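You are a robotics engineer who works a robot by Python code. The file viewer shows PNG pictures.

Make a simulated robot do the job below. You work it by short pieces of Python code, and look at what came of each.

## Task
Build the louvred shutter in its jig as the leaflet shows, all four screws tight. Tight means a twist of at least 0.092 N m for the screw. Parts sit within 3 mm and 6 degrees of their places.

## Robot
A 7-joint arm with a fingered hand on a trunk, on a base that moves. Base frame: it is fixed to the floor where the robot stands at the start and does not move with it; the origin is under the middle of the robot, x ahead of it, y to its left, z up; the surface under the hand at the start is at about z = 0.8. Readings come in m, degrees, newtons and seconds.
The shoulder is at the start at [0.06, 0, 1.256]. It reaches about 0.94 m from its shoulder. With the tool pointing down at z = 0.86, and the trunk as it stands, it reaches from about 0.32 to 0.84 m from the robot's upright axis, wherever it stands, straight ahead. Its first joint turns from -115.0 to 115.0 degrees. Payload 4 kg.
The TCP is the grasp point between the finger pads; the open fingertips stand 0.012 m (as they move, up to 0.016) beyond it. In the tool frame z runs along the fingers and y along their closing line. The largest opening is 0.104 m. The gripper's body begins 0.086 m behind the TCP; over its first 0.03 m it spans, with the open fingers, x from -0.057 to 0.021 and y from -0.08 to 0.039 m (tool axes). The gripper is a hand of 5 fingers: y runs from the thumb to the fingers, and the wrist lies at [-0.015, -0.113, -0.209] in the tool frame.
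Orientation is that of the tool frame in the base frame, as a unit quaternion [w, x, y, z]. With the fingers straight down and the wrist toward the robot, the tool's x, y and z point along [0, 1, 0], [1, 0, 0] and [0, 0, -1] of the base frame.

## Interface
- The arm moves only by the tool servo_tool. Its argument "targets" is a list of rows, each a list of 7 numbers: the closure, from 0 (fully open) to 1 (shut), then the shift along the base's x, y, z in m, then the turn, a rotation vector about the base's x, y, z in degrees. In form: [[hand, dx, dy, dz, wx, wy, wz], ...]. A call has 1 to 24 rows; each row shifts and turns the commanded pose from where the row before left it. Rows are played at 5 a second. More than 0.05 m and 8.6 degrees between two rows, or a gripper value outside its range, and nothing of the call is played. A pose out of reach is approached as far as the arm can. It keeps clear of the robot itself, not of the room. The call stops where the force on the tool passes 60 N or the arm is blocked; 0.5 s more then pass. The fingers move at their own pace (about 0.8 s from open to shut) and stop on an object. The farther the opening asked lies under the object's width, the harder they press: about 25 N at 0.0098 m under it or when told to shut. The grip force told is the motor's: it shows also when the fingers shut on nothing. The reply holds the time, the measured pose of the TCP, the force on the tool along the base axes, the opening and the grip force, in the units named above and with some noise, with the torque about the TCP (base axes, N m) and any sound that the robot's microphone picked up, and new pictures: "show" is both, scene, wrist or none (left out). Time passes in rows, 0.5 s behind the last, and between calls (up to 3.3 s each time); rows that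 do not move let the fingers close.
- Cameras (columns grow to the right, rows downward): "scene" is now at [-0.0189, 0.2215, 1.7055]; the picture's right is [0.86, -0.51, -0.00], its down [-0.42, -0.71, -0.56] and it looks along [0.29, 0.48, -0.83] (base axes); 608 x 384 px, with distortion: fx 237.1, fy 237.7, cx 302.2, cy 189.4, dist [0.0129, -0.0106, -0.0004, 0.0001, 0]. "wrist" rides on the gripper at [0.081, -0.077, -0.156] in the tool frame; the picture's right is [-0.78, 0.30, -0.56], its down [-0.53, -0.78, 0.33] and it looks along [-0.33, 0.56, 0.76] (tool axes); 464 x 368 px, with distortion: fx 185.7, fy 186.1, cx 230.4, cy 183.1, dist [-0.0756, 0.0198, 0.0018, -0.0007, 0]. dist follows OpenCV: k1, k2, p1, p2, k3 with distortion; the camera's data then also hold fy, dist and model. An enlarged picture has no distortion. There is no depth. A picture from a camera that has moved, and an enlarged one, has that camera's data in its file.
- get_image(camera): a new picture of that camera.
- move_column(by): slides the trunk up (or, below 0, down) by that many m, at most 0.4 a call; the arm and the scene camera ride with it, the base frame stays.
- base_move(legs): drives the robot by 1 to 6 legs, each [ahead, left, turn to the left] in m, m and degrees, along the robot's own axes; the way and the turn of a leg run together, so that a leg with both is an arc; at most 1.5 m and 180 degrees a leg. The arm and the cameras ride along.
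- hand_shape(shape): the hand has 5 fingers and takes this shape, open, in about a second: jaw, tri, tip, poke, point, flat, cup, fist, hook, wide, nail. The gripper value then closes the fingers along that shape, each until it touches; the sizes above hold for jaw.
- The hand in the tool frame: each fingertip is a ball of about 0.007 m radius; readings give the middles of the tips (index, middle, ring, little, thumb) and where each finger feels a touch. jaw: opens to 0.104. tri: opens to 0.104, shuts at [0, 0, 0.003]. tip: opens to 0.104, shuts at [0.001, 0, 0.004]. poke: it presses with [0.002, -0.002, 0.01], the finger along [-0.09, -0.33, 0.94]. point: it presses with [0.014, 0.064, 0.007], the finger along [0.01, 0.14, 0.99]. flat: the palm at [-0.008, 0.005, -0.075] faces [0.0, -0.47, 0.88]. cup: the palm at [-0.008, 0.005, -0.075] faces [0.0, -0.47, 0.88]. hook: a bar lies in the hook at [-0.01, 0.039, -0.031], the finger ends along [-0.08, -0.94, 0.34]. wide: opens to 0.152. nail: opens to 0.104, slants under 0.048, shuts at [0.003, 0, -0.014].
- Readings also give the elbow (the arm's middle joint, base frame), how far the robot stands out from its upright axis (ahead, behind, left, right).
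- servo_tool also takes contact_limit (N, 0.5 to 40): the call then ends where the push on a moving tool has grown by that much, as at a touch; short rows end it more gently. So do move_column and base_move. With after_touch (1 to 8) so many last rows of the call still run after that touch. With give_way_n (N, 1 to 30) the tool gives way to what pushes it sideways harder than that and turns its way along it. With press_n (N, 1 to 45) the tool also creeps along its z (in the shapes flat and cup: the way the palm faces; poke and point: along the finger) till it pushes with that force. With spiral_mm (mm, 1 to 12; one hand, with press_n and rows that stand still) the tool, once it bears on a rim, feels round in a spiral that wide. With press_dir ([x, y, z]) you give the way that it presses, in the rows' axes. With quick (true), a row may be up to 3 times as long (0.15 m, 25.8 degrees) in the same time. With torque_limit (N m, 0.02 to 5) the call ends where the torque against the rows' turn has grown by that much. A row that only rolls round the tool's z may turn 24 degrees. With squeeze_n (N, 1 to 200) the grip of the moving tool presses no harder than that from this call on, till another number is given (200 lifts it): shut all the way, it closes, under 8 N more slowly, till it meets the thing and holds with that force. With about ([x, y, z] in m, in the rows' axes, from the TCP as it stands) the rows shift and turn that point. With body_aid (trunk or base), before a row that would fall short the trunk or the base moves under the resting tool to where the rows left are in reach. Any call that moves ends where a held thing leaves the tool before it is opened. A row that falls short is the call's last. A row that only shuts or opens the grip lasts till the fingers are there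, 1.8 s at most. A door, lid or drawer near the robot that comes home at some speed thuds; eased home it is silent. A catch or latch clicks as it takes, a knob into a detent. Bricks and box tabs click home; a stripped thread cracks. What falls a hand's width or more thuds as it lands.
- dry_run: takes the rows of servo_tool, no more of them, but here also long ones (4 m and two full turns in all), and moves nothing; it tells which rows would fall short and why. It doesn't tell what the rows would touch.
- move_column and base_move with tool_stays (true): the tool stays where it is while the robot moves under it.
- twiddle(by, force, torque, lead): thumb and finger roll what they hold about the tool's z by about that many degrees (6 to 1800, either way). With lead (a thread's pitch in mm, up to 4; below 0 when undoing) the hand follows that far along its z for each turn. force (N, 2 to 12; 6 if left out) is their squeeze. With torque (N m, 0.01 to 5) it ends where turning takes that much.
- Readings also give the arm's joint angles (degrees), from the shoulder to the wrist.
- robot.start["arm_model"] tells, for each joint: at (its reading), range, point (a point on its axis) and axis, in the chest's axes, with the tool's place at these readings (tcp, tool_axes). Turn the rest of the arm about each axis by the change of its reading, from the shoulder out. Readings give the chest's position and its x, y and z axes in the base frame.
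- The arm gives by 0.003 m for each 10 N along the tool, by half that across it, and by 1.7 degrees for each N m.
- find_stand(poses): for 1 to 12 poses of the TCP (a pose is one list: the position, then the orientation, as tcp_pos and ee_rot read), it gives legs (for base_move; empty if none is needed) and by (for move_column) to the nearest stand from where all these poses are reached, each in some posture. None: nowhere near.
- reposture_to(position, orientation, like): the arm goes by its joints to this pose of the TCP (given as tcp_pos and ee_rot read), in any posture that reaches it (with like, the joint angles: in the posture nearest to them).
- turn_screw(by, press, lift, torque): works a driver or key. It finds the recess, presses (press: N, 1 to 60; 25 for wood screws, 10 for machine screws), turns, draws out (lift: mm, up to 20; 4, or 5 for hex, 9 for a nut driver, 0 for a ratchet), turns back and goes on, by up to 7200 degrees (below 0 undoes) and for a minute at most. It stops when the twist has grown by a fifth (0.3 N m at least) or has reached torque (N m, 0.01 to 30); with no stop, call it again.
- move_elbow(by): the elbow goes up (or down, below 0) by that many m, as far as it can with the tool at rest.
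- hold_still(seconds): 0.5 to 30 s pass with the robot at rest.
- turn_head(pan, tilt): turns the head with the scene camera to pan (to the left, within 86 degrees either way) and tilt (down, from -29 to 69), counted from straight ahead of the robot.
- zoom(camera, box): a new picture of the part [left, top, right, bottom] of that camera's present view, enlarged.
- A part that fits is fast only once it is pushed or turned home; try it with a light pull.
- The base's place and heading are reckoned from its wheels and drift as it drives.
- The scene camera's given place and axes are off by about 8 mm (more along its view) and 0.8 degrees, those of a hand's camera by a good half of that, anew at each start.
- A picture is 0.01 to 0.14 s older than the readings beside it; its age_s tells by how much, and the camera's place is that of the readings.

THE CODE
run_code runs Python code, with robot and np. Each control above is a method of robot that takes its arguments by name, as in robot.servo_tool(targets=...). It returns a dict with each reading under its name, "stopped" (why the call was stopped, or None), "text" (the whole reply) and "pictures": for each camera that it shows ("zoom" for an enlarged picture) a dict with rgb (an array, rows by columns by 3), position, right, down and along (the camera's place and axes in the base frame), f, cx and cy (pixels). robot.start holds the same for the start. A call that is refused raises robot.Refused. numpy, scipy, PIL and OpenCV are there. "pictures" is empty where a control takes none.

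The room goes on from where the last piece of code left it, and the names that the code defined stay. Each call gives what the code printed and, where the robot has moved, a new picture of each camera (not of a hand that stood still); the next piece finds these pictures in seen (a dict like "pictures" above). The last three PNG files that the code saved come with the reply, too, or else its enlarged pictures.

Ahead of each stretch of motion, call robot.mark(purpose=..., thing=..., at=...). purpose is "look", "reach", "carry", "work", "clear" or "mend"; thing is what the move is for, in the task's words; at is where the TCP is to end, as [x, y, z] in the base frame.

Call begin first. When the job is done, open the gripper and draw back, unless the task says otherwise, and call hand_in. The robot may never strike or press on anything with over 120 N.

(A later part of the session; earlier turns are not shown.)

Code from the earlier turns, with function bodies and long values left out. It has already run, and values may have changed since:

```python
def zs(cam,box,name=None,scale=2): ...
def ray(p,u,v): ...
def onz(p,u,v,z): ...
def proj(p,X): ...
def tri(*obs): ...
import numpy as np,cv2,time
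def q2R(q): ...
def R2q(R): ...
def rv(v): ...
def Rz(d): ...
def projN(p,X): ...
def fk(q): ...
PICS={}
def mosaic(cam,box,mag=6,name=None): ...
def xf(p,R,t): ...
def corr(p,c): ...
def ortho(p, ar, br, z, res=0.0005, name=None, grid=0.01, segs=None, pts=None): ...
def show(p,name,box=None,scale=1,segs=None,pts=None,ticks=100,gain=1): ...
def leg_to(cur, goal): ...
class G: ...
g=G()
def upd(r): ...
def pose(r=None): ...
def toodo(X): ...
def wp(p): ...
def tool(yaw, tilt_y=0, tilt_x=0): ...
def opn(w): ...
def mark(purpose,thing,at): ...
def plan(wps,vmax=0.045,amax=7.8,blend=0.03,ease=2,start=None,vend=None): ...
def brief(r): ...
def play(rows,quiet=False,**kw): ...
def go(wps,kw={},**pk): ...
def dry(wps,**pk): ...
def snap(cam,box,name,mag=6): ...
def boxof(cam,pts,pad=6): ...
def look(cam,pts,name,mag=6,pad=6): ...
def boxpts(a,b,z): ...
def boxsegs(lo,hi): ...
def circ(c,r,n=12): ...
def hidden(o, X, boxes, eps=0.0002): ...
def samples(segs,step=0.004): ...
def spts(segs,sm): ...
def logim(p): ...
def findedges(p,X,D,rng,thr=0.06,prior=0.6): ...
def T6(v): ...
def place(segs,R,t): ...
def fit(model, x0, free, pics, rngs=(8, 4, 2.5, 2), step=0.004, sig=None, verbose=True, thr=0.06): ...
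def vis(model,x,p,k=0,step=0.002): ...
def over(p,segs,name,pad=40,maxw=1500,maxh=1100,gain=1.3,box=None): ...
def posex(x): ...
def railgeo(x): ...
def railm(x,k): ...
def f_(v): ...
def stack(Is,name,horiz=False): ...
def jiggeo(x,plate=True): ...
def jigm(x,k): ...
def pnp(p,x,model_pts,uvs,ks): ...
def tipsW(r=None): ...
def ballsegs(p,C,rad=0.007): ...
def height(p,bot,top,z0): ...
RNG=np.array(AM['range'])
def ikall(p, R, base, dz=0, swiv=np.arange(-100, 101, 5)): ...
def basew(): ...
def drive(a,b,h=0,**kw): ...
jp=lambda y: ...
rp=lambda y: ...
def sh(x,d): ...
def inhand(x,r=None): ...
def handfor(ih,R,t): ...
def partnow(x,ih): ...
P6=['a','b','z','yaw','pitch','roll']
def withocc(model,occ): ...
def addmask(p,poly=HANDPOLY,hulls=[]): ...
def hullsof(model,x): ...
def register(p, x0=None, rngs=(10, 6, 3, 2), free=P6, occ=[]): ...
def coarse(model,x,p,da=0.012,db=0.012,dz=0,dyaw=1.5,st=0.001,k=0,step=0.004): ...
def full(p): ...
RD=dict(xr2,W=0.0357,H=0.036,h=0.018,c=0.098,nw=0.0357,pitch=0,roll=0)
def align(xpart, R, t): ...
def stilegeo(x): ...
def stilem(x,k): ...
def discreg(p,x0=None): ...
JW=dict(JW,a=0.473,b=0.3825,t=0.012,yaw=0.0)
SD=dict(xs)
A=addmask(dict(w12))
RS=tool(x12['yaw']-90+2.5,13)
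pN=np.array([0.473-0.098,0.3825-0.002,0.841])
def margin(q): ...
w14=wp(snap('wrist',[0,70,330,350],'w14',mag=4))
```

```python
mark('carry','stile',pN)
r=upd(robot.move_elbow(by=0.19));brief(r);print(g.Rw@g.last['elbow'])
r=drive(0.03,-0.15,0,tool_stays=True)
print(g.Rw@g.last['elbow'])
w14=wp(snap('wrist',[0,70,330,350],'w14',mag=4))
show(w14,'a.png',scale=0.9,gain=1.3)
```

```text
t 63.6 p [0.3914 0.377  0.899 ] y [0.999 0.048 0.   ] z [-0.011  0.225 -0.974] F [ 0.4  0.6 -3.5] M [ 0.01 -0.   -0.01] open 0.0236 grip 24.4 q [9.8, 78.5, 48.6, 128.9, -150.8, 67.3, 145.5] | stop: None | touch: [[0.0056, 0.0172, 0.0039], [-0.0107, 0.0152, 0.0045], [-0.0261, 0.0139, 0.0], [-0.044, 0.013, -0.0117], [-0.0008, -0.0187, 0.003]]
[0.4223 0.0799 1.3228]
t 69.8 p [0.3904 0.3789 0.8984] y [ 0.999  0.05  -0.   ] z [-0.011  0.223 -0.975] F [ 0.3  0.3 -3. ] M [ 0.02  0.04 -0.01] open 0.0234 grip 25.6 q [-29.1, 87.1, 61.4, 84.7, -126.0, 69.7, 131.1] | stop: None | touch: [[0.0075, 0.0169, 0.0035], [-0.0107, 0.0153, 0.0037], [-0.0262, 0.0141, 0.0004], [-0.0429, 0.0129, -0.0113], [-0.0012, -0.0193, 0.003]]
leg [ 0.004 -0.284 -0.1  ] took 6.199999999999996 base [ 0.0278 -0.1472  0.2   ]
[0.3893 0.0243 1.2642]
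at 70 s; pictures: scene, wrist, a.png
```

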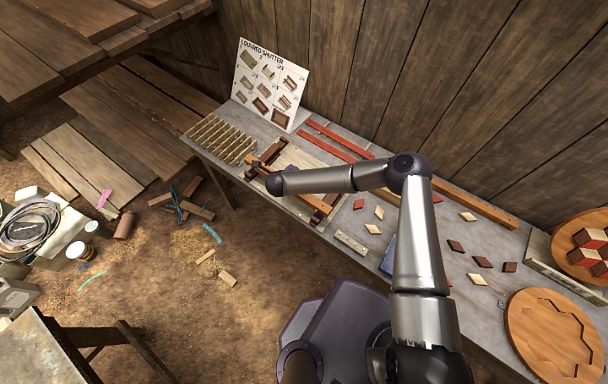

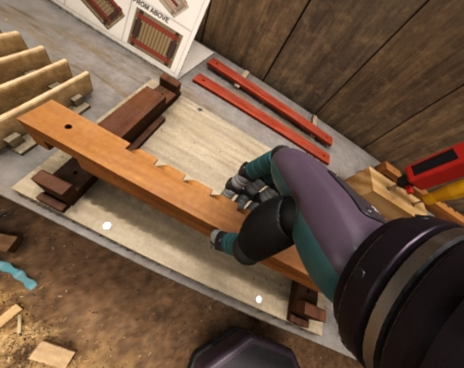

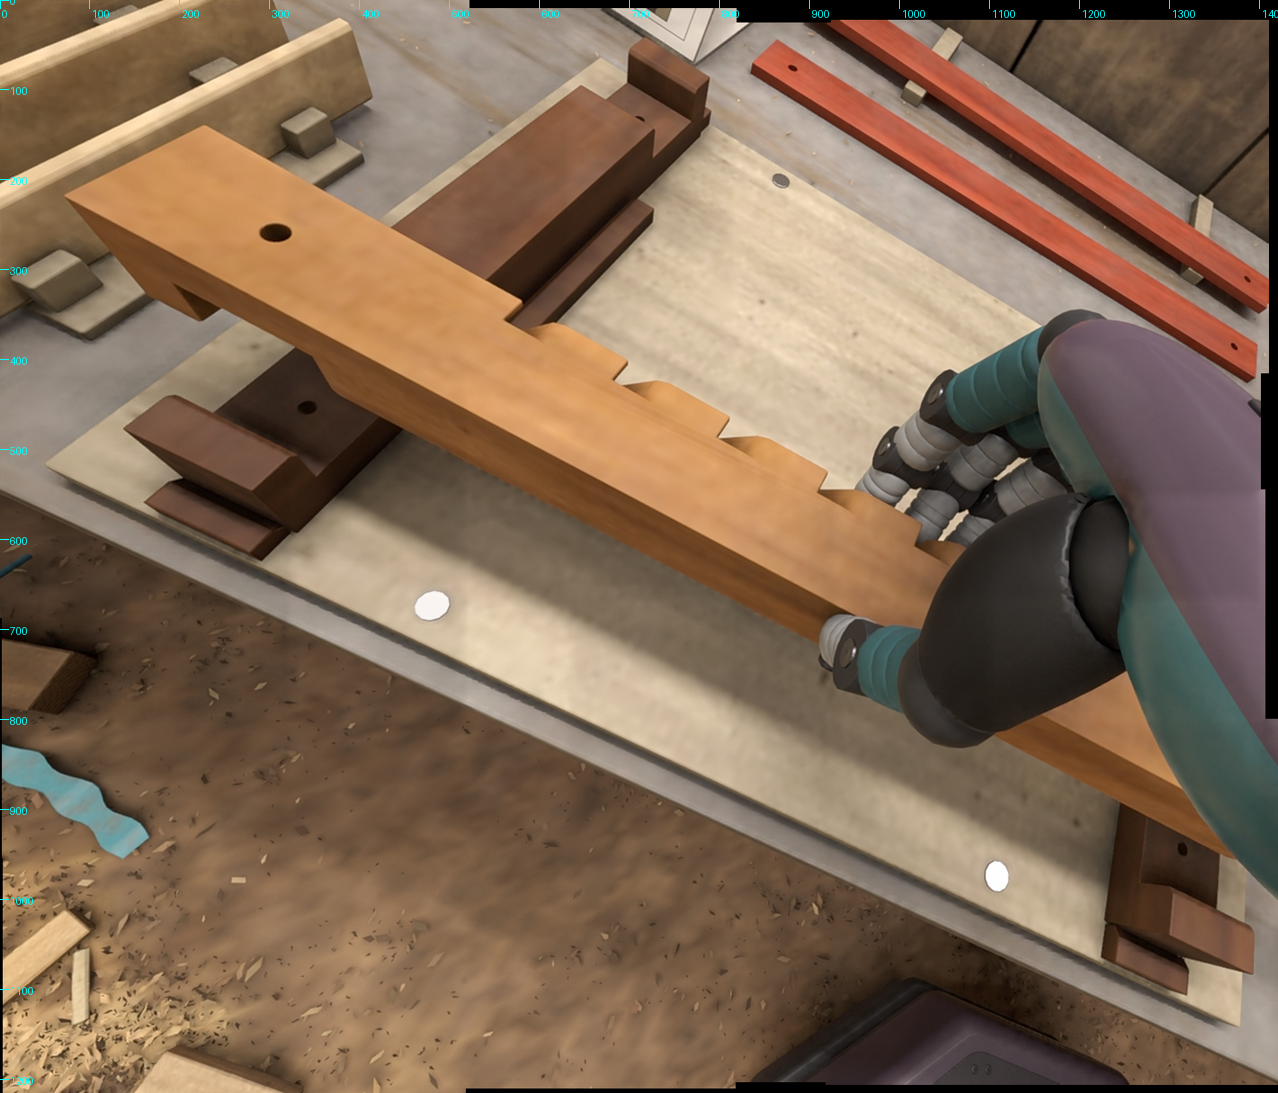

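```python
src10=r'''
def framem(x,k):
    # jig + two rails, in the jig's frame
    S,B=jiggeo(x)
    for n,sb in(('L',1),('R',-1)):
        s,b=railgeo(dict(RD,L=x.get('rL',RD['L']),c=x.get('rc',RD['c']),H=x.get('rH',RD['H']),h=x.get('rh',RD['h']),W=x.get('rW',RD['W']),nw=x.get('rnw',RD['nw'])));R=Rz(x[n+'y']);t=np.array([x[n+'a'],sb*x['D']/2+x[n+'b'],x[n+'z']])
        S+=place(s,R,t);B+=[(np.array(lo)+t,np.array(hi)+t) for lo,hi in b]
    for n,sa in(('N',-1),('F',1)):
        if x.get(n):
            s,b=stilegeo(SD if n=='N' else dict(SD,gs=1));R=Rz(90+x[n+'y']);t=np.array([sa*x.get('rc',RD['c'])+x[n+'a'],x[n+'b'],x[n+'z']])
            S+=place(s,R,t)
            for lo,hi in b:
                p,q=Rz(90)@lo+t,Rz(90)@hi+t;B.append((np.minimum(p,q),np.maximum(p,q)))
    return S,B,*posex(x)
'''
exec(src10)
FW=dict(JW,La_=0,**{n+k:0. for n in 'LRNF' for k in 'abyz'})
FW['La']=JW['La'];FW['Lb']=JW['Lb']
print(JW['La'],JW['Lb'])
```

```text
0.28699031724252705 0.4513810846838154
at 70 s; pictures: none, as the robot has not moved
```

```python
src10=r'''
def framem(x,k):
    S,B=jiggeo(x)
    for n,sb in(('oL',1),('oR',-1)):
        s,b=railgeo(dict(RD,L=x['rL'],c=x['rc'],H=x['rH'],h=x['rh'],W=x['rW'],nw=x['rnw']));R=Rz(x[n+'y']);t=np.array([x[n+'a'],sb*x['D']/2+x[n+'b'],x[n+'z']])
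        S+=place(s,R,t);B+=[(np.array(lo)+t,np.array(hi)+t) for lo,hi in b]
    for n,sa in(('oN',-1),('oF',1)):
        if x.get(n):
            s,b=stilegeo(SD if n=='oN' else dict(SD,gs=1));R=Rz(90+x[n+'y']);t=np.array([sa*x['rc']+x[n+'a'],x[n+'b'],x[n+'z']])
            S+=place(s,R,t)
            for lo,hi in b:
                p,q=Rz(90)@lo+t,Rz(90)@hi+t;B.append((np.minimum(p,q),np.maximum(p,q)))
    return S,B,*posex(x)
def holes(x):
    R,t=posex(x);return {n+s:R@(Rz(x['o'+n+'y'])@[sa*x['rc'],0,x['rh']]+[x['o'+n+'a'],sb*x['D']/2+x['o'+n+'b'],x['o'+n+'z']])+t for n,sb in(('L',1),('R',-1)) for s,sa in(('N',-1),('F',1))}
'''
exec(src10)
FW=dict(JW,rL=RD['L'],rc=RD['c'],rH=RD['H'],rh=RD['h'],rW=RD['W'],rnw=RD['nw'],**{'o'+n+k:0. for n in 'LRNF' for k in 'abyz'})
sp=lambda y:[[y['L']/2,y['W']/2,y['H']],[y['L']/2,-y['W']/2,y['H']],[y['c'],0,y['H']],[y['L']/2,y['W']/2,0],[y['g0']+8*y['gp'],-y['W']/2,y['H']],[y['g0']+4*y['gp'],-y['W']/2,y['H']]]
x14=pnp(w14,dict(SD,a=0.39,b=0.381,z=0.868),sp,np.array([(66,197),(205,125),(275,232),(143,285),(522,302),(922,524)])/0.9,P6)
x14=fit(stilem,x14,P6,[addmask(dict(w14))],rngs=(4,2,2))
x14f=fit(stilem,x14,P6+['W','H','h','c','nw','g0','gp','gd'],[addmask(dict(w14))],rngs=(2,2))
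A=addmask(dict(w14),hulls=hullsof(stilem,x14))
f14=coarse(framem,FW,A,dz=0.002,dyaw=0.5,step=0.008);f14=fit(framem,f14,P6,[A],rngs=(4,2))
f14=fit(framem,f14,P6+['oLa','oLb','oLy','oRa','oRb','rH','rh','rW','rc','rL','rnw'],[A],rngs=(3,2,2))
print(holes(f14))
over(w14,vis(stilem,x14,w14)+vis(framem,f14,w14),'a.png',box=full(w14),gain=1.2)
```

```text
pnp [-2.9 -3.3 -0.3 -2.7  2.2  0.3  2.9  6.9  0.7 -0.9 -2.5  0.4]
n [212] med 0.19 in 0.97 a=0.3889(0.0001) b=0.3792(0.0001) z=0.8698(0.0003) yaw=89.4707(0.0308) pitch=0.4775(0.0821) roll=0.7418(0.0659)
Traceback (most recent call last):
  File "code51", line 22, in <module>
    x14f=fit(stilem,x14,P6+['W','H','h','c','nw','g0','gp','gd'],[addmask(dict(w14))],rngs=(2,2))
numpy._core._exceptions._ArrayMemoryError: Unable to allocate 1.32 TiB for an array with shape (182013551552,) and data type int64
at 70 s; pictures: none, as the robot has not moved
```

```python
def pri(ks,s=0.001): return {k:s for k in ks}
dims=['W','H','h','c','nw','g0','gp','gd']
x14f=fit(stilem,x14,P6+dims,[addmask(dict(w14))],rngs=(2,2),sig=pri(dims))
A=addmask(dict(w14),hulls=hullsof(stilem,x14))
f14=coarse(framem,FW,A,dz=0.002,dyaw=0.5,step=0.008);f14=fit(framem,f14,P6,[A],rngs=(4,2))
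dims=['oLa','oLb','oRa','oRb','rH','rh','rW','rc','rL','rnw']
f14=fit(framem,f14,P6+['oLy']+dims,[A],rngs=(3,2,2),sig=pri(dims))
print(holes(f14))
over(w14,vis(stilem,x14,w14)+vis(framem,f14,w14),'a.png',box=full(w14),gain=1.2)
```

```text
n [215] med 0.13 in 0.95 a=0.3889(0.0003) b=0.3790(0.0004) z=0.8696(0.0007) yaw=89.4597(0.0542) pitch=0.5095(0.1430) roll=0.4646(0.1068) W=0.0349(0.0001) H=0.0358(0.0003) h=0.0182(0.0003) c=0.1761(0.0002) nw=0.0371(0.0003) g0=-0.1358(0.0007) gp=0.0322(0.0001) gd=0.0070(0.0007)
n [705] med 0.47 in 0.74 a=0.4752(0.0000) b=0.3849(0.0001) z=0.8146(0.0001) yaw=0.0529(0.0098) pitch=-0.1918(0.0260) roll=-0.5318(0.0300)
n [711] med 0.31 in 0.79 a=0.4753(0.0000) b=0.3850(0.0001) z=0.8143(0.0001) yaw=0.0648(0.0113) pitch=0.0275(0.0370) roll=-0.4294(0.0448) oLy=0.1734(0.0270) oLa=0.0003(0.0001) oLb=0.0003(0.0001) oRa=0.0012(0.0001) oRb=-0.0010(0.0002) rH=0.0352(0.0001) rh=0.0172(0.0001) rW=0.0362(0.0001) rc=0.0989(0.0002) rL=0.2632(0.0003) rnw=0.0371(0.0003)
{'LN': array([0.3765, 0.5607, 0.8302]), 'LF': array([0.5743, 0.5616, 0.8301]), 'RN': array([0.3778, 0.2082, 0.8328]), 'RF': array([0.5756, 0.2084, 0.8327])}
at 70 s; pictures: a.png
```

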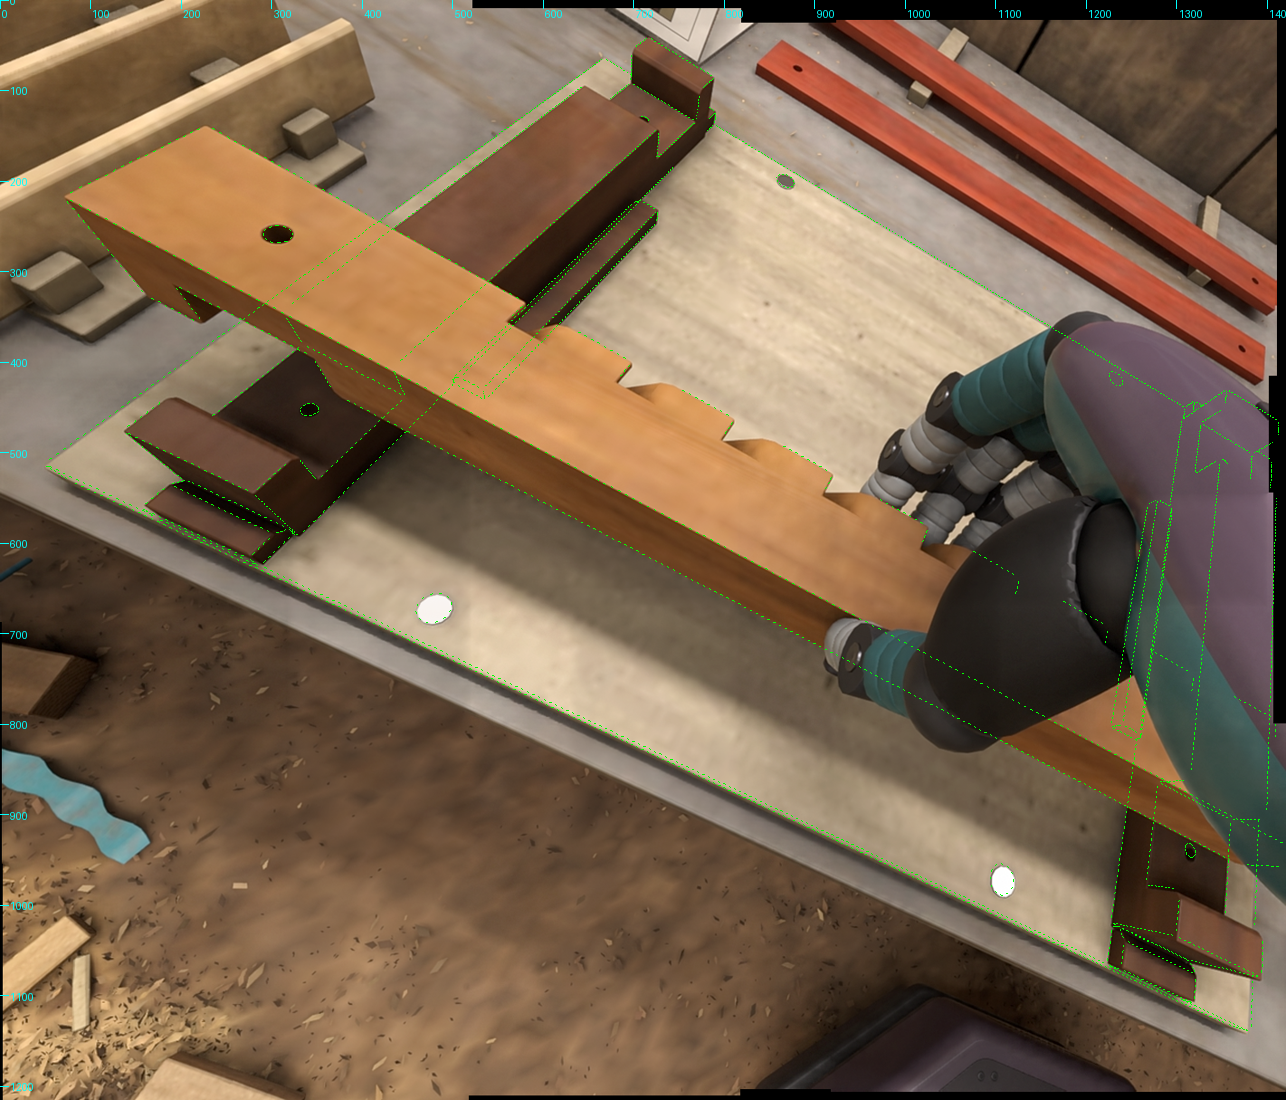

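```python
def stileseat(f,side,flip=False):
    h=holes(f);A_,B_=h['L'+side],h['R'+side];Rf,tf=posex(f)
    ex=(A_-B_)/np.linalg.norm(A_-B_)*(-1 if flip else 1);ez=Rf[:,2]-ex*(Rf[:,2]@ex);ez/=np.linalg.norm(ez)
    return np.stack([ex,np.cross(ez,ex),ez],1),(A_+B_)/2-ez*f['rh']
Rs_,ts_=stileseat(f14,'N');pT,RT=align(x14,Rs_,ts_);ih=inhand(x14);print(pT-pose()[0])
mark('carry','stile',pT)
r=go([(pT+[0,0,0.044],RT)],vmax=0.012,ease=1)
r=play(plan([(pT+[0,0,0.023],)],start=(pT+[0,0,0.044],RT),vmax=0.005,ease=0),contact_limit=5)
def measure_stile(name,xguess,f0,side,flip=False,box=[0,85,330,350],img='a.png'):
    w=wp(snap('wrist',box,name,mag=4))
    x=fit(stilem,xguess,P6,[addmask(dict(w))],rngs=(7,4,2,2))
    A=addmask(dict(w),hulls=hullsof(stilem,x))
    f=coarse(framem,f0,A,0.005,0.005,dz=0.002,dyaw=0,step=0.008);f=fit(framem,f,P6,[A],rngs=(4,2))
    d=['oLa','oLb','oRa','oRb'];f=fit(framem,f,P6+d,[A],rngs=(2,2),sig=pri(d))
    Rs,ts=stileseat(f,side,flip);R,t=posex(x)
    for s in(1,-1): print('end',s,'offset mm',(1000*(R@[s*SD['c'],0,0]+t-(Rs@[s*SD['c'],0,0]+ts))).round(1))
    over(w,vis(stilem,x,w)+vis(framem,f,w),img,box=full(w),gain=1.2)
    return x,f,Rs,ts
x15,f15,Rs_,ts_=measure_stile('w15',partnow(x14,ih),f14,'N')
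```

```text
[-0.0122  0.0051 -0.0554]
t 71.6 p [0.3777 0.3829 0.8886] y [0.998 0.06  0.013] z [-0.001  0.223 -0.975] F [-0.5  0.  -3.5] M [ 0.02 -0.03  0.  ] open 0.0234 grip 25.0 q [-30.9, 88.0, 60.4, 84.7, -127.3, 70.3, 133.0] | stop: None | touch: [[0.007, 0.0169, 0.0045], [-0.0115, 0.0154, 0.0039], [-0.0261, 0.0139, 0.0001], [-0.0424, 0.0132, -0.0112], [-0.0009, -0.0188, 0.0028]] ; joints allow a turn about the tool's z of: [90.0, -360.0]
t 73.0 p [0.3772 0.3831 0.8666] y [0.998 0.063 0.013] z [-0.001  0.223 -0.975] F [ 0.2  2.6 -2.9] M [-0.01 -0.    0.01] open 0.0236 grip 24.7 q [-31.7, 90.0, 58.7, 83.1, -128.9, 68.9, 134.2] | stop: None | touch: [[0.0068, 0.017, 0.0042], [-0.0108, 0.0151, 0.004], [-0.0269, 0.0136, -0.0003], [-0.0427, 0.0131, -0.0107], [-0.0001, -0.0193, 0.003]] ; joints allow a turn about the tool's z of: [90.0, -360.0]
n [210] med 0.16 in 0.95 a=0.3762(0.0001) b=0.3823(0.0001) z=0.8393(0.0003) yaw=89.8436(0.0313) pitch=0.9986(0.0807) roll=0.2801(0.0638)
n [588] med 0.6 in 0.69 a=0.4753(0.0000) b=0.3846(0.0001) z=0.8155(0.0001) yaw=0.1178(0.0134) pitch=0.0474(0.0271) roll=-0.2941(0.0480)
n [600] med 0.56 in 0.71 a=0.4751(0.0000) b=0.3847(0.0001) z=0.8156(0.0001) yaw=0.1094(0.0157) pitch=0.0150(0.0269) roll=-0.3721(0.0462) oLa=0.0009(0.0001) oLb=0.0002(0.0001) oRa=0.0013(0.0001) oRb=-0.0010(0.0002)
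end 1 offset mm [-0.1 -1.7 21.8]
end -1 offset mm [-2.1 -1.7 25.6]
at 73 s; pictures: scene, wrist, a.png
```

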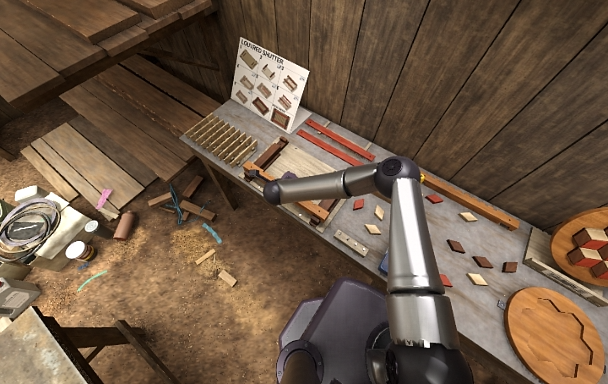

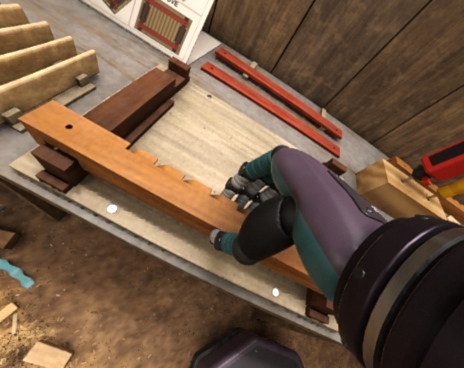

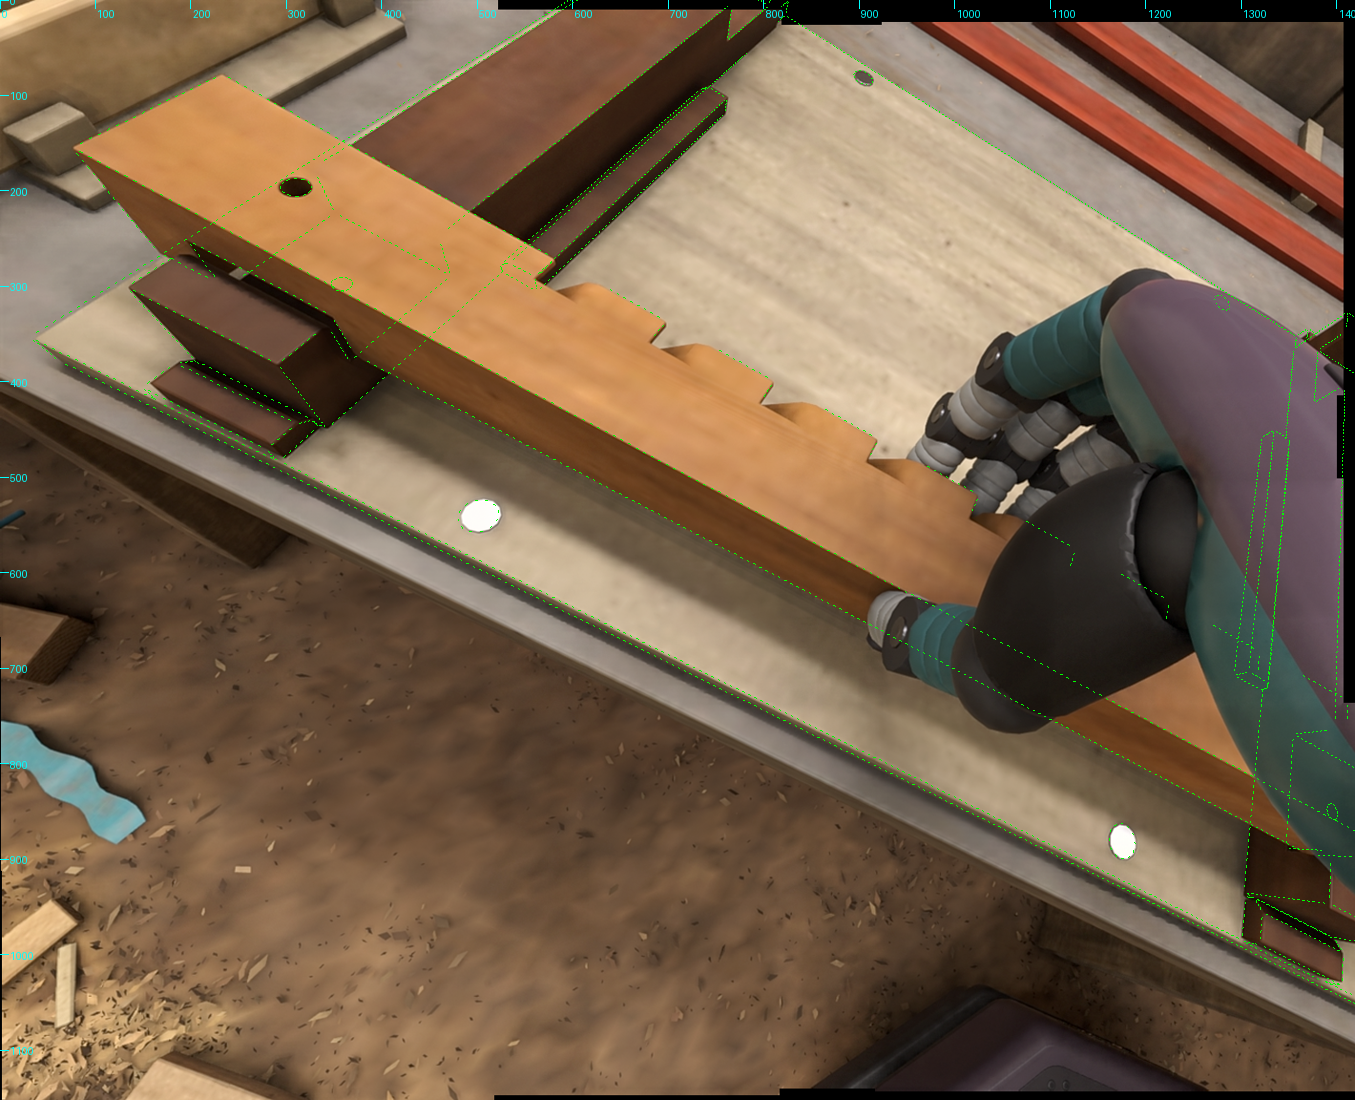

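```python
pT,RT=align(x15,Rs_,ts_);print(pT-pose()[0])
mark('work','stile',pT)
r=play(plan([(pT+[0,0,0.021],RT),(pT+[0,0,-0.004],)],vmax=0.004,ease=0,blend=0.001),contact_limit=10)
print(pose()[0]-pT)
x16,f16,Rs_,ts_=measure_stile('w16',partnow(x15,inhand(x15,PICS['w15']['r'])),f15,'N')
```

```text
[ 0.001   0.0014 -0.0237]
t 75.1 p [0.3785 0.384  0.8422] y [0.997 0.069 0.015] z [-0.002  0.233 -0.972] F [-2.9 -3.2  2.7] M [0.01 0.02 0.  ] open 0.0234 grip 25.0 q [-32.2, 93.1, 57.8, 80.7, -131.9, 67.1, 135.0] | stop: None | touch: [[0.0067, 0.0169, 0.0059], [-0.0113, 0.015, 0.0041], [-0.0262, 0.0138, -0.0004], [-0.0421, 0.0118, -0.0111], [0.0001, -0.0187, 0.0031]] ; joints allow a turn about the tool's z of: [100.0, -360.0]
[ 0.0003 -0.0005 -0.0007]
n [113] med 0.4 in 0.81 a=0.3788(0.0001) b=0.3840(0.0001) z=0.8133(0.0004) yaw=90.4298(0.0516) pitch=-0.1804(0.1403) roll=0.3918(0.1172)
n [556] med 0.39 in 0.78 a=0.4759(0.0000) b=0.3841(0.0001) z=0.8154(0.0001) yaw=0.0490(0.0121) pitch=-0.0651(0.0181) roll=0.0385(0.0338)
n [555] med 0.39 in 0.81 a=0.4759(0.0000) b=0.3841(0.0001) z=0.8154(0.0001) yaw=0.0442(0.0124) pitch=-0.0664(0.0178) roll=0.0406(0.0339) oLa=0.0008(0.0001) oLb=0.0003(0.0001) oRa=0.0017(0.0001) oRb=-0.0008(0.0002)
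end 1 offset mm [-0.2  0.3 -1.6]
end -1 offset mm [ 1.2  0.3 -2.5]
at 75 s; pictures: scene, wrist, a.png
```

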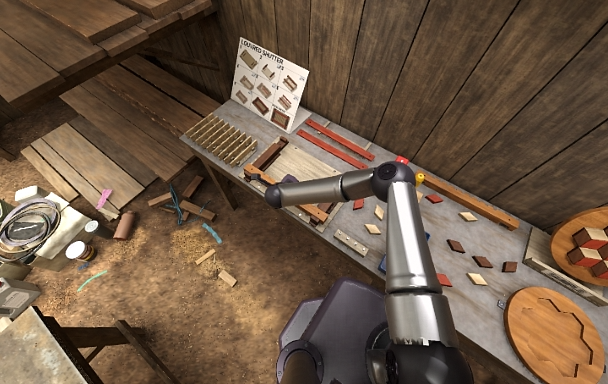

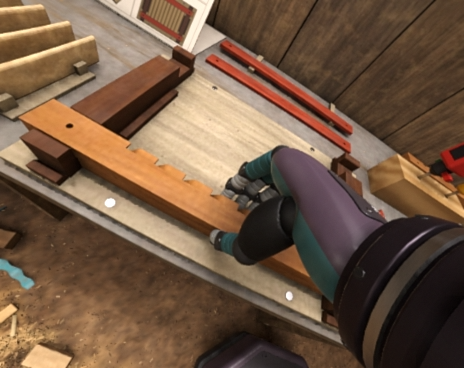

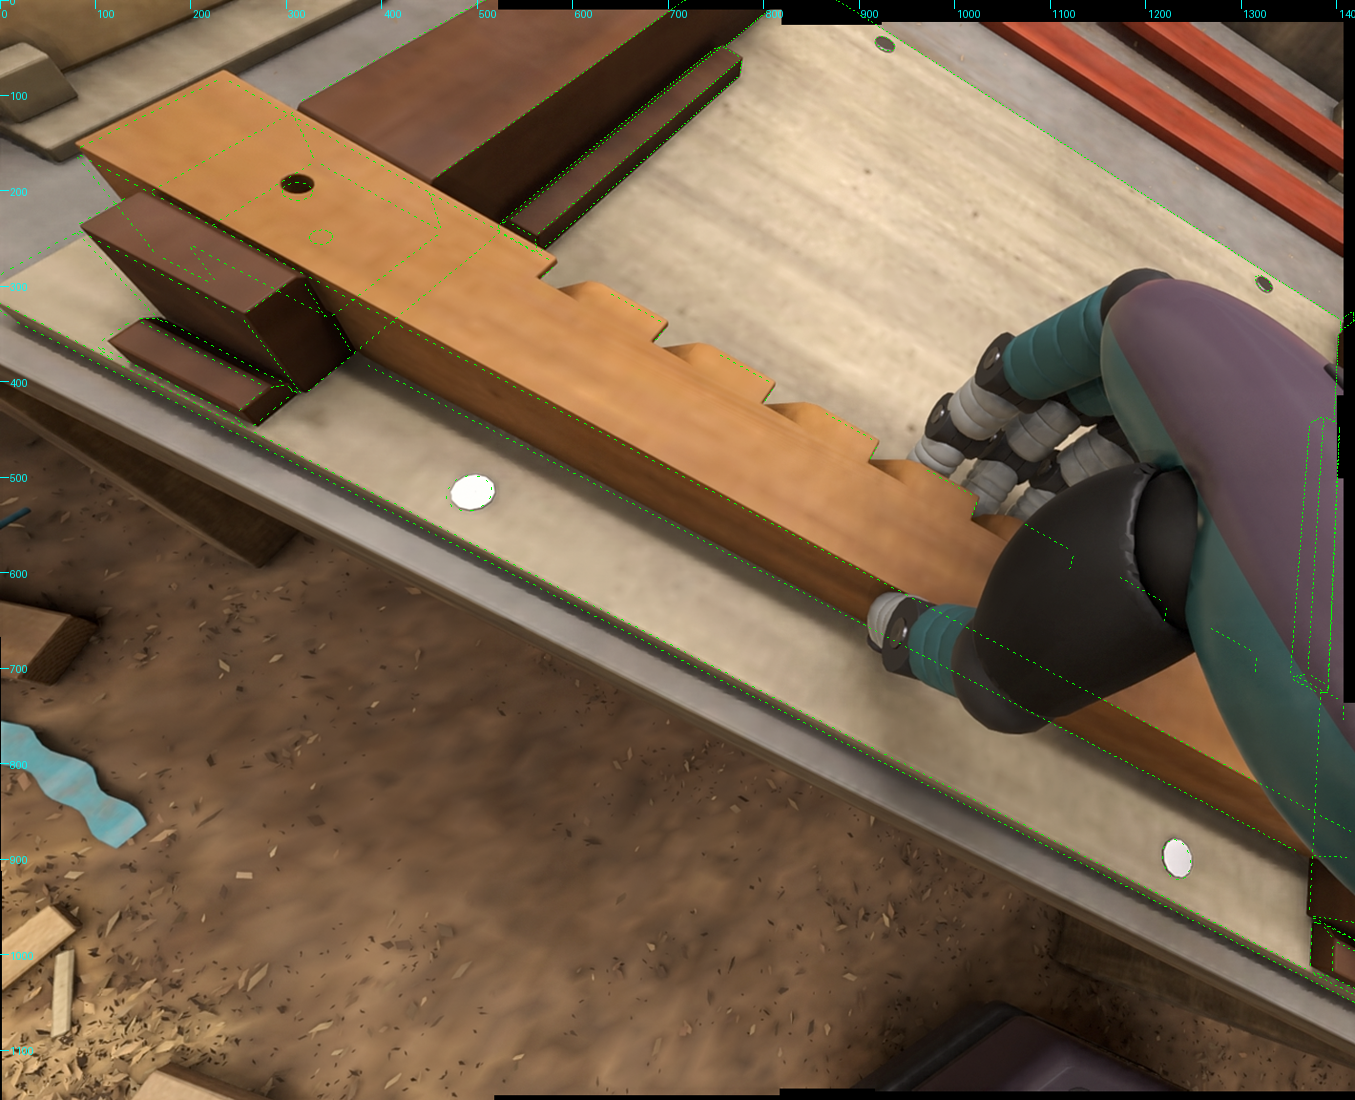

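```python
mj=look('scene',boxpts([0.33,0.62],[0.15,0.62],[0.8,0.85]),'s5')
show(mj,'a.png',scale=1.6,gain=1.3,ticks=0)
ms=look('scene',boxpts([0.62,0.9],[-0.5,0.1],[0.8,0.9]),'s6')
ortho(ms,[0.6,0.92],[-0.6,0.1],0.835,0.0005,'b.png',0.02)
ortho(wp(PICS['w12']),[0.6,0.92],[0.2,0.62],0.80,0.0004,'c.png',0.02)
```

```text
at 75 s; pictures: a.png, b.png, c.png
```

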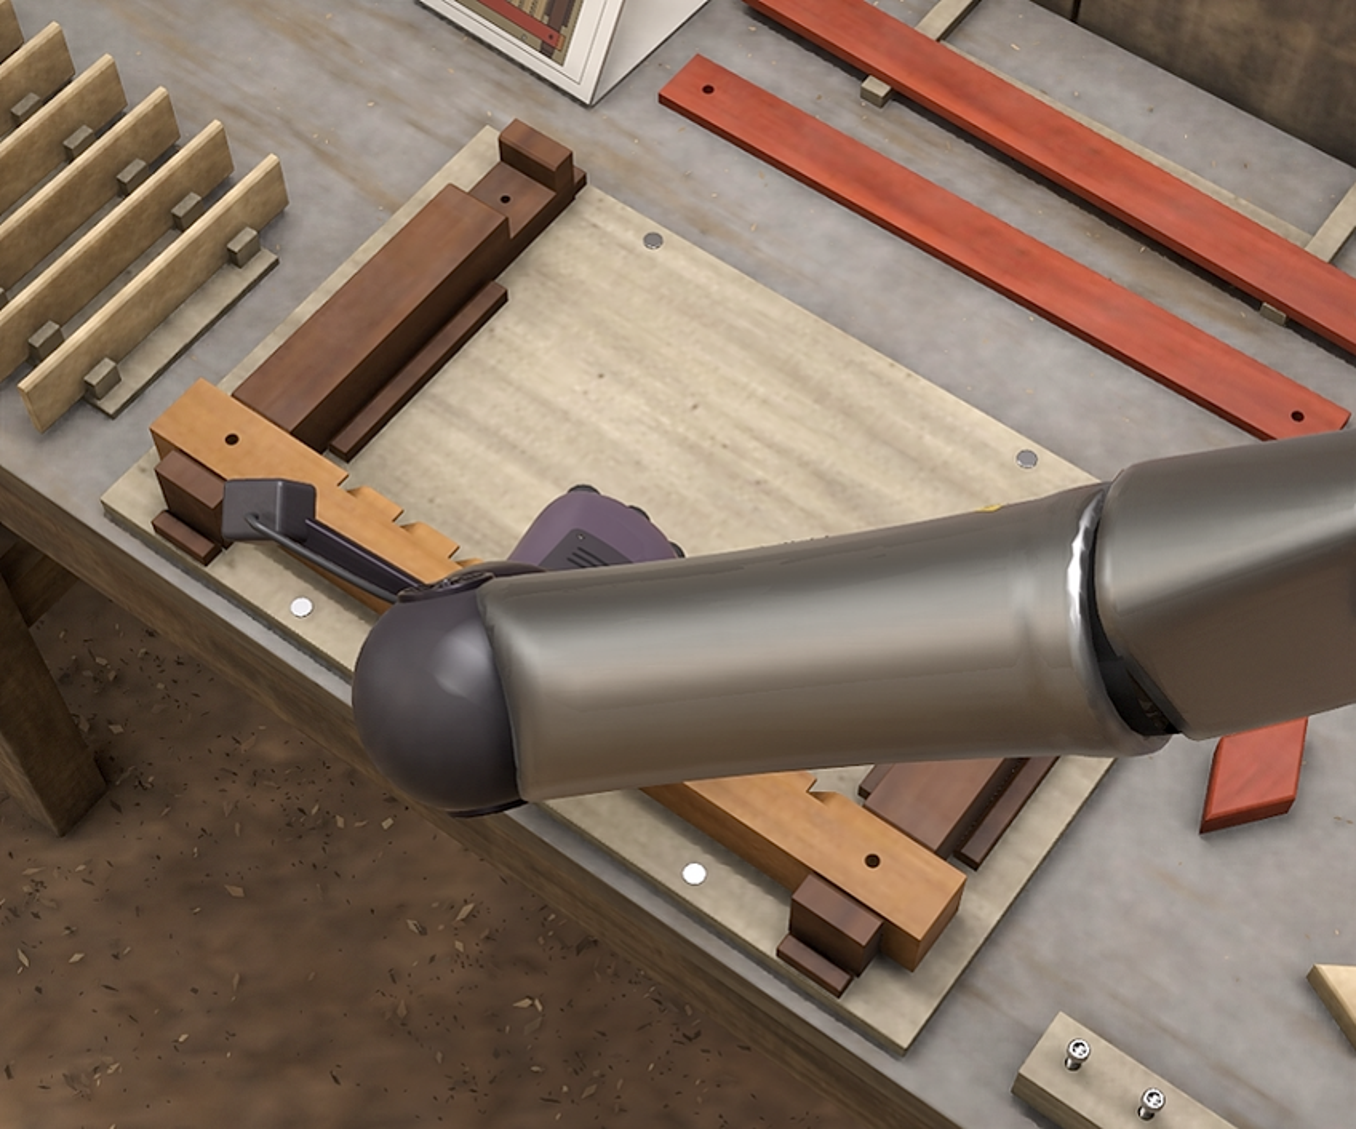

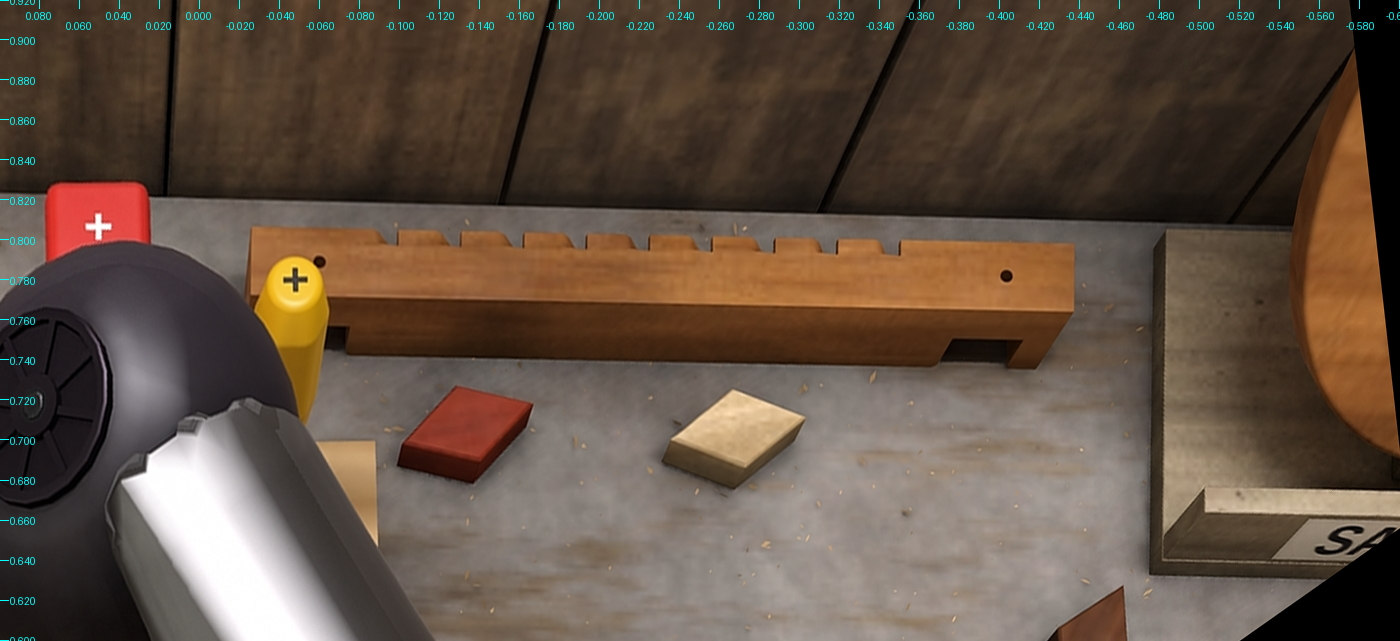

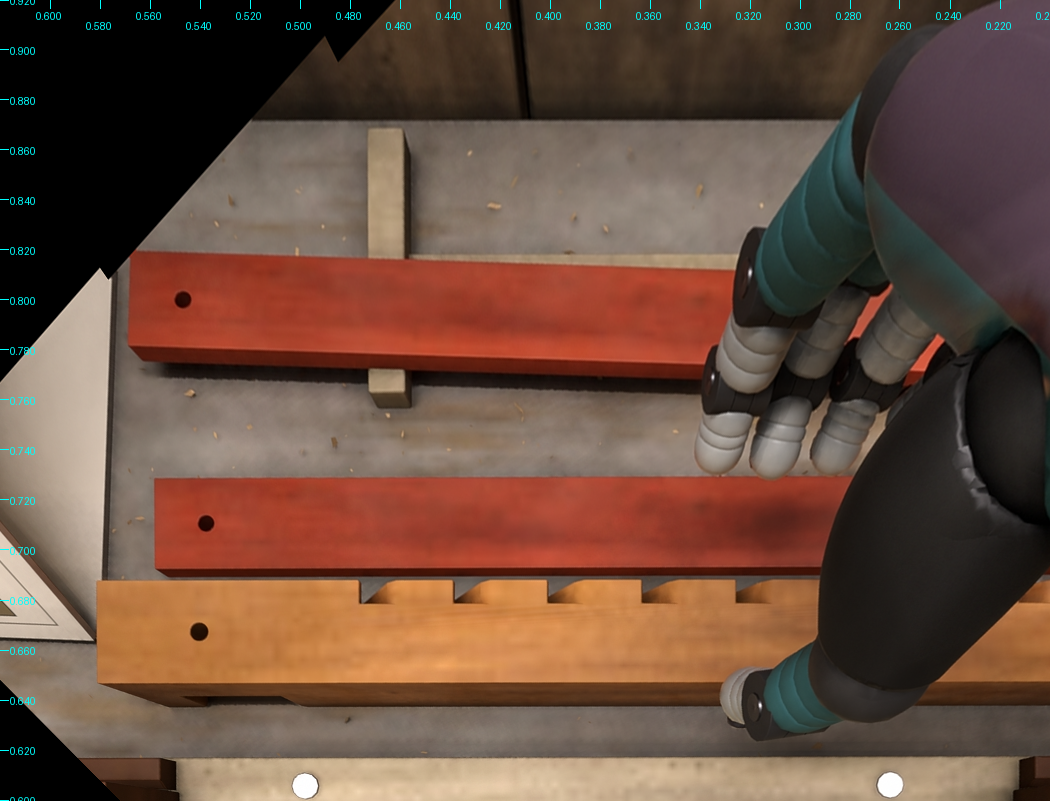

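```python
def report(p,R,B_,dz=0,sw=(-60,-40,-20,0,20,40,60),fls=(0,)):
    o,D=ikall(p,R,B_,dz);s_='D %.3f '%D
    for s,fl,q,E in o:
        if fl in fls and s in sw: s_+=' |%d%s q2=%d q5=%d q6=%d q7=%d'%(s,'' if margin(q)>3 else '!',q[1],q[4],q[5],q[6])
    print(s_)
print('stile2');report([0.81,-0.232,0.829],tool(2.5,13),basew());report([0.81,-0.232,1.06],tool(2.5,13),basew());report([0.50,-0.232,0.95],tool(2.5,13),basew())
B_=(0.03,0.52,0)
for yw in(0,45,90,135,180): print('turn',yw,end=' ');report([0.50,0.38,0.92],tool(yw,13),B_)
print('seat',end=' ');report([0.573,0.383,0.84],tool(182.5,13),B_)
for b_ in(0.655,0.8,0.955):
    print('rack',b_,end=' ');report([0.43,b_,0.84],tool(270,0),B_)
for b_ in(0.50,0.38,0.235):
    print('insert',b_,end=' ');report([0.475,b_,0.85],tool(270,0,45),B_)
```

```text
stile2
D 0.670  |-60 q2=100 q5=110 q6=43 q7=-55 |-40 q2=96 q5=92 q6=38 q7=-57 |-20 q2=93 q5=71 q6=32 q7=-55 |0 q2=92 q5=47 q6=27 q7=-49 |20 q2=93 q5=18 q6=24 q7=-38 |40 q2=96 q5=-13 q6=24 q7=-24 |60 q2=100 q5=-43 q6=26 q7=-13
D 0.631  |-60 q2=77 q5=99 q6=59 q7=-48 |-40 q2=70 q5=81 q6=50 q7=-48 |-20 q2=65 q5=60 q6=42 q7=-44 |0 q2=63 q5=35 q6=36 q7=-35 |20 q2=65 q5=5 q6=33 q7=-21 |40 q2=70 q5=-25 q6=34 q7=-6 |60 q2=77 q5=-52 q6=39 q7=5
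D 0.354  |-60 q2=74 q5=128 q6=75 q7=-105 |-40 q2=61 q5=122 q6=61 q7=-116 |-20 q2=51 q5=118 q6=46 q7=-127 |0 q2=47 q5=119 q6=30 q7=-140 |20 q2=51 q5=132 q6=16 q7=-165 |40! q2=61 q5=-164 q6=10 q7=119 |60 q2=74 q5=-124 q6=21 q7=67
turn 0 D 0.383  |-60 q2=78 q5=129 q6=75 q7=-108 |-40 q2=66 q5=121 q6=61 q7=-119 |-20 q2=57 q5=116 q6=47 q7=-129 |0 q2=53 q5=114 q6=32 q7=-140 |20 q2=57 q5=120 q6=17 q7=-158 |40! q2=66 q5=-177 q6=7 q7=126 |60 q2=78 q5=-119 q6=17 q7=56
turn 45 D 0.477  |-60 q2=80 q5=102 q6=90 q7=-130 |-40 q2=69 q5=88 q6=76 q7=-132 |-20 q2=62 q5=74 q6=61 q7=-130 |0 q2=59 q5=56 q6=48 q7=-122 |20 q2=62 q5=31 q6=38 q7=-107 |40 q2=69 q5=-1 q6=34 q7=-83 |60 q2=80 q5=-34 q6=38 q7=-59
turn 90 D 0.553  |-60 q2=84 q5=79 q6=99 q7=-152 |-40 q2=74 q5=63 q6=87 q7=-148 |-20 q2=68 q5=46 q6=77 q7=-141 |0 q2=66 q5=28 q6=70 q7=-131 |20 q2=68 q5=7 q6=66 q7=-118 |40 q2=74 q5=-13 q6=66 q7=-105 |60 q2=84 q5=-33 q6=71 q7=-93
turn 135 D 0.579  |-60! q2=85 q5=57 q6=98 q7=-179 |-40! q2=76 q5=41 q6=89 q7=-172 |-20 q2=71 q5=24 q6=83 q7=-162 |0 q2=69 q5=6 q6=80 q7=-152 |20 q2=71 q5=-11 q6=81 q7=-140 |40 q2=76 q5=-29 q6=85 q7=-130 |60 q2=85 q5=-46 q6=92 q7=-121
turn 180 D 0.547  |-60 q2=83 q5=40 q6=81 q7=149 |-40 q2=74 q5=22 q6=75 q7=160 |-20! q2=68 q5=3 q6=72 q7=172 |0! q2=65 q5=-16 q6=73 q7=-174 |20 q2=68 q5=-34 q6=79 q7=-162 |40 q2=74 q5=-51 q6=87 q7=-153 |60 q2=83 q5=-66 q6=98 q7=-147
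seat D 0.636  |-60 q2=96 q5=41 q6=87 q7=159 |-40 q2=90 q5=22 q6=82 q7=166 |-20! q2=86 q5=3 q6=80 q7=174 |0! q2=85 q5=-16 q6=81 q7=-177 |20! q2=86 q5=-35 q6=85 q7=-169 |40 q2=90 q5=-53 q6=91 q7=-163 |60 q2=96 q5=-71 q6=98 q7=-159
rack 0.655 D 0.460  |-60 q2=87 q5=44 q6=48 q7=103 |-40 q2=77 q5=17 q6=40 q7=121 |-20 q2=70 q5=-13 q6=39 q7=144 |0 q2=67 q5=-40 q6=46 q7=164 |20! q2=70 q5=-61 q6=58 q7=176 |40! q2=77 q5=-76 q6=72 q7=-177 |60! q2=87 q5=-90 q6=87 q7=-176
rack 0.8 D 0.553  |-60 q2=90 q5=40 q6=67 q7=119 |-40 q2=81 q5=19 q6=61 q7=131 |-20 q2=76 q5=-3 q6=59 q7=145 |0 q2=74 q5=-25 q6=62 q7=158 |20! q2=76 q5=-45 q6=69 q7=169 |40! q2=81 q5=-63 q6=79 q7=177 |60! q2=90 q5=-79 q6=91 q7=-179
rack 0.955 D 0.672  |-60 q2=99 q5=39 q6=91 q7=139 |-40 q2=95 q5=20 q6=89 q7=144 |-20 q2=92 q5=1 q6=88 q7=149 |0 q2=91 q5=-17 q6=88 q7=155 |20 q2=92 q5=-37 q6=91 q7=159 |40 q2=95 q5=-56 q6=95 q7=163 |60 q2=99 q5=-75 q6=100 q7=166
insert 0.5 D 0.420  |-60 q2=83 q5=97 q6=59 q7=14 |-40 q2=72 q5=85 q6=43 q7=13 |-20 q2=64 q5=68 q6=28 q7=19 |0 q2=61 q5=30 q6=15 q7=47 |20 q2=64 q5=-38 q6=17 q7=106 |40 q2=72 q5=-71 q6=30 q7=129 |60 q2=83 q5=-87 q6=46 q7=133
insert 0.38 D 0.460  |-60 q2=84 q5=90 q6=61 q7=5 |-40 q2=73 q5=75 q6=46 q7=7 |-20 q2=66 q5=54 q6=32 q7=17 |0 q2=63 q5=18 q6=23 q7=43 |20 q2=66 q5=-29 q6=24 q7=81 |40 q2=73 q5=-60 q6=35 q7=102 |60 q2=84 q5=-79 q6=49 q7=109
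insert 0.235 D 0.541  |-60 q2=87 q5=80 q6=64 q7=4 |-40 q2=78 q5=62 q6=52 q7=9 |-20 q2=71 q5=39 q6=42 q7=20 |0 q2=69 q5=9 q6=37 q7=38 |20 q2=71 q5=-21 q6=38 q7=59 |40 q2=78 q5=-48 q6=46 q7=74 |60 q2=87 q5=-69 q6=56 q7=82
at 75 s; pictures: none, as the robot has not moved
```

```python
p_,R_=pose()
cS=np.array([0.810,-0.232,0.829]);RS=tool(2.5,13)
wps=[(p_+[0,0,0.075],),([0.47,0.10,0.95],RS),([0.54,-0.21,0.95],),(cS+[-0.025,0,0.09],),(cS+[-0.01,0,0.06],)]
dry(wps)
mark('clear','stile',p_+[0,0,0.06])
r=play([[opn(0.052),0,0,0.001,0,0,0]],quiet=True)
mark('reach','stile',cS)
r=go(wps,blend=0.05)
w17=wp(snap('wrist',[0,85,330,350],'w17',mag=4))
A=addmask(dict(w17))
SD2=dict(SD,a=0.81,b=-0.232,z=0.801,yaw=-90,gs=1,pitch=0,roll=0)
x17=coarse(stilem,SD2,A,0.02,0.02,dz=0.002,dyaw=1.0,st=0.0015);x17=fit(stilem,x17,['a','b','z','yaw'],[A],rngs=(4,2,2))
over(w17,vis(stilem,x17,w17),'a.png',box=full(w17))
```

```text
24 every row is in reach
fingertips at the last pose, as now bent (base frame): [[0.839, 0.143, 0.882], [0.847, 0.126, 0.879], [0.853, 0.111, 0.879], [0.858, 0.095, 0.888], [0.803, 0.116, 0.882]]
t 81.5 p [ 0.7997 -0.2324  0.888 ] y [ 0.999  0.047 -0.   ] z [-0.011  0.23  -0.973] F [-0.4 -0.1  0. ] M [-0.01 -0.04  0.  ] open 0.052 grip 0.0 q [16.3, 81.1, 4.4, 47.7, -134.7, -25.2, 127.8] | stop: None | joints allow a turn about the tool's z of: [30.0, -30.0]
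n [253] med 0.22 in 0.98 a=0.8007(0.0000) b=-0.2376(0.0001) z=0.8023(0.0001) yaw=-89.6684(0.0091)
at 81 s; pictures: scene, wrist, a.png
```

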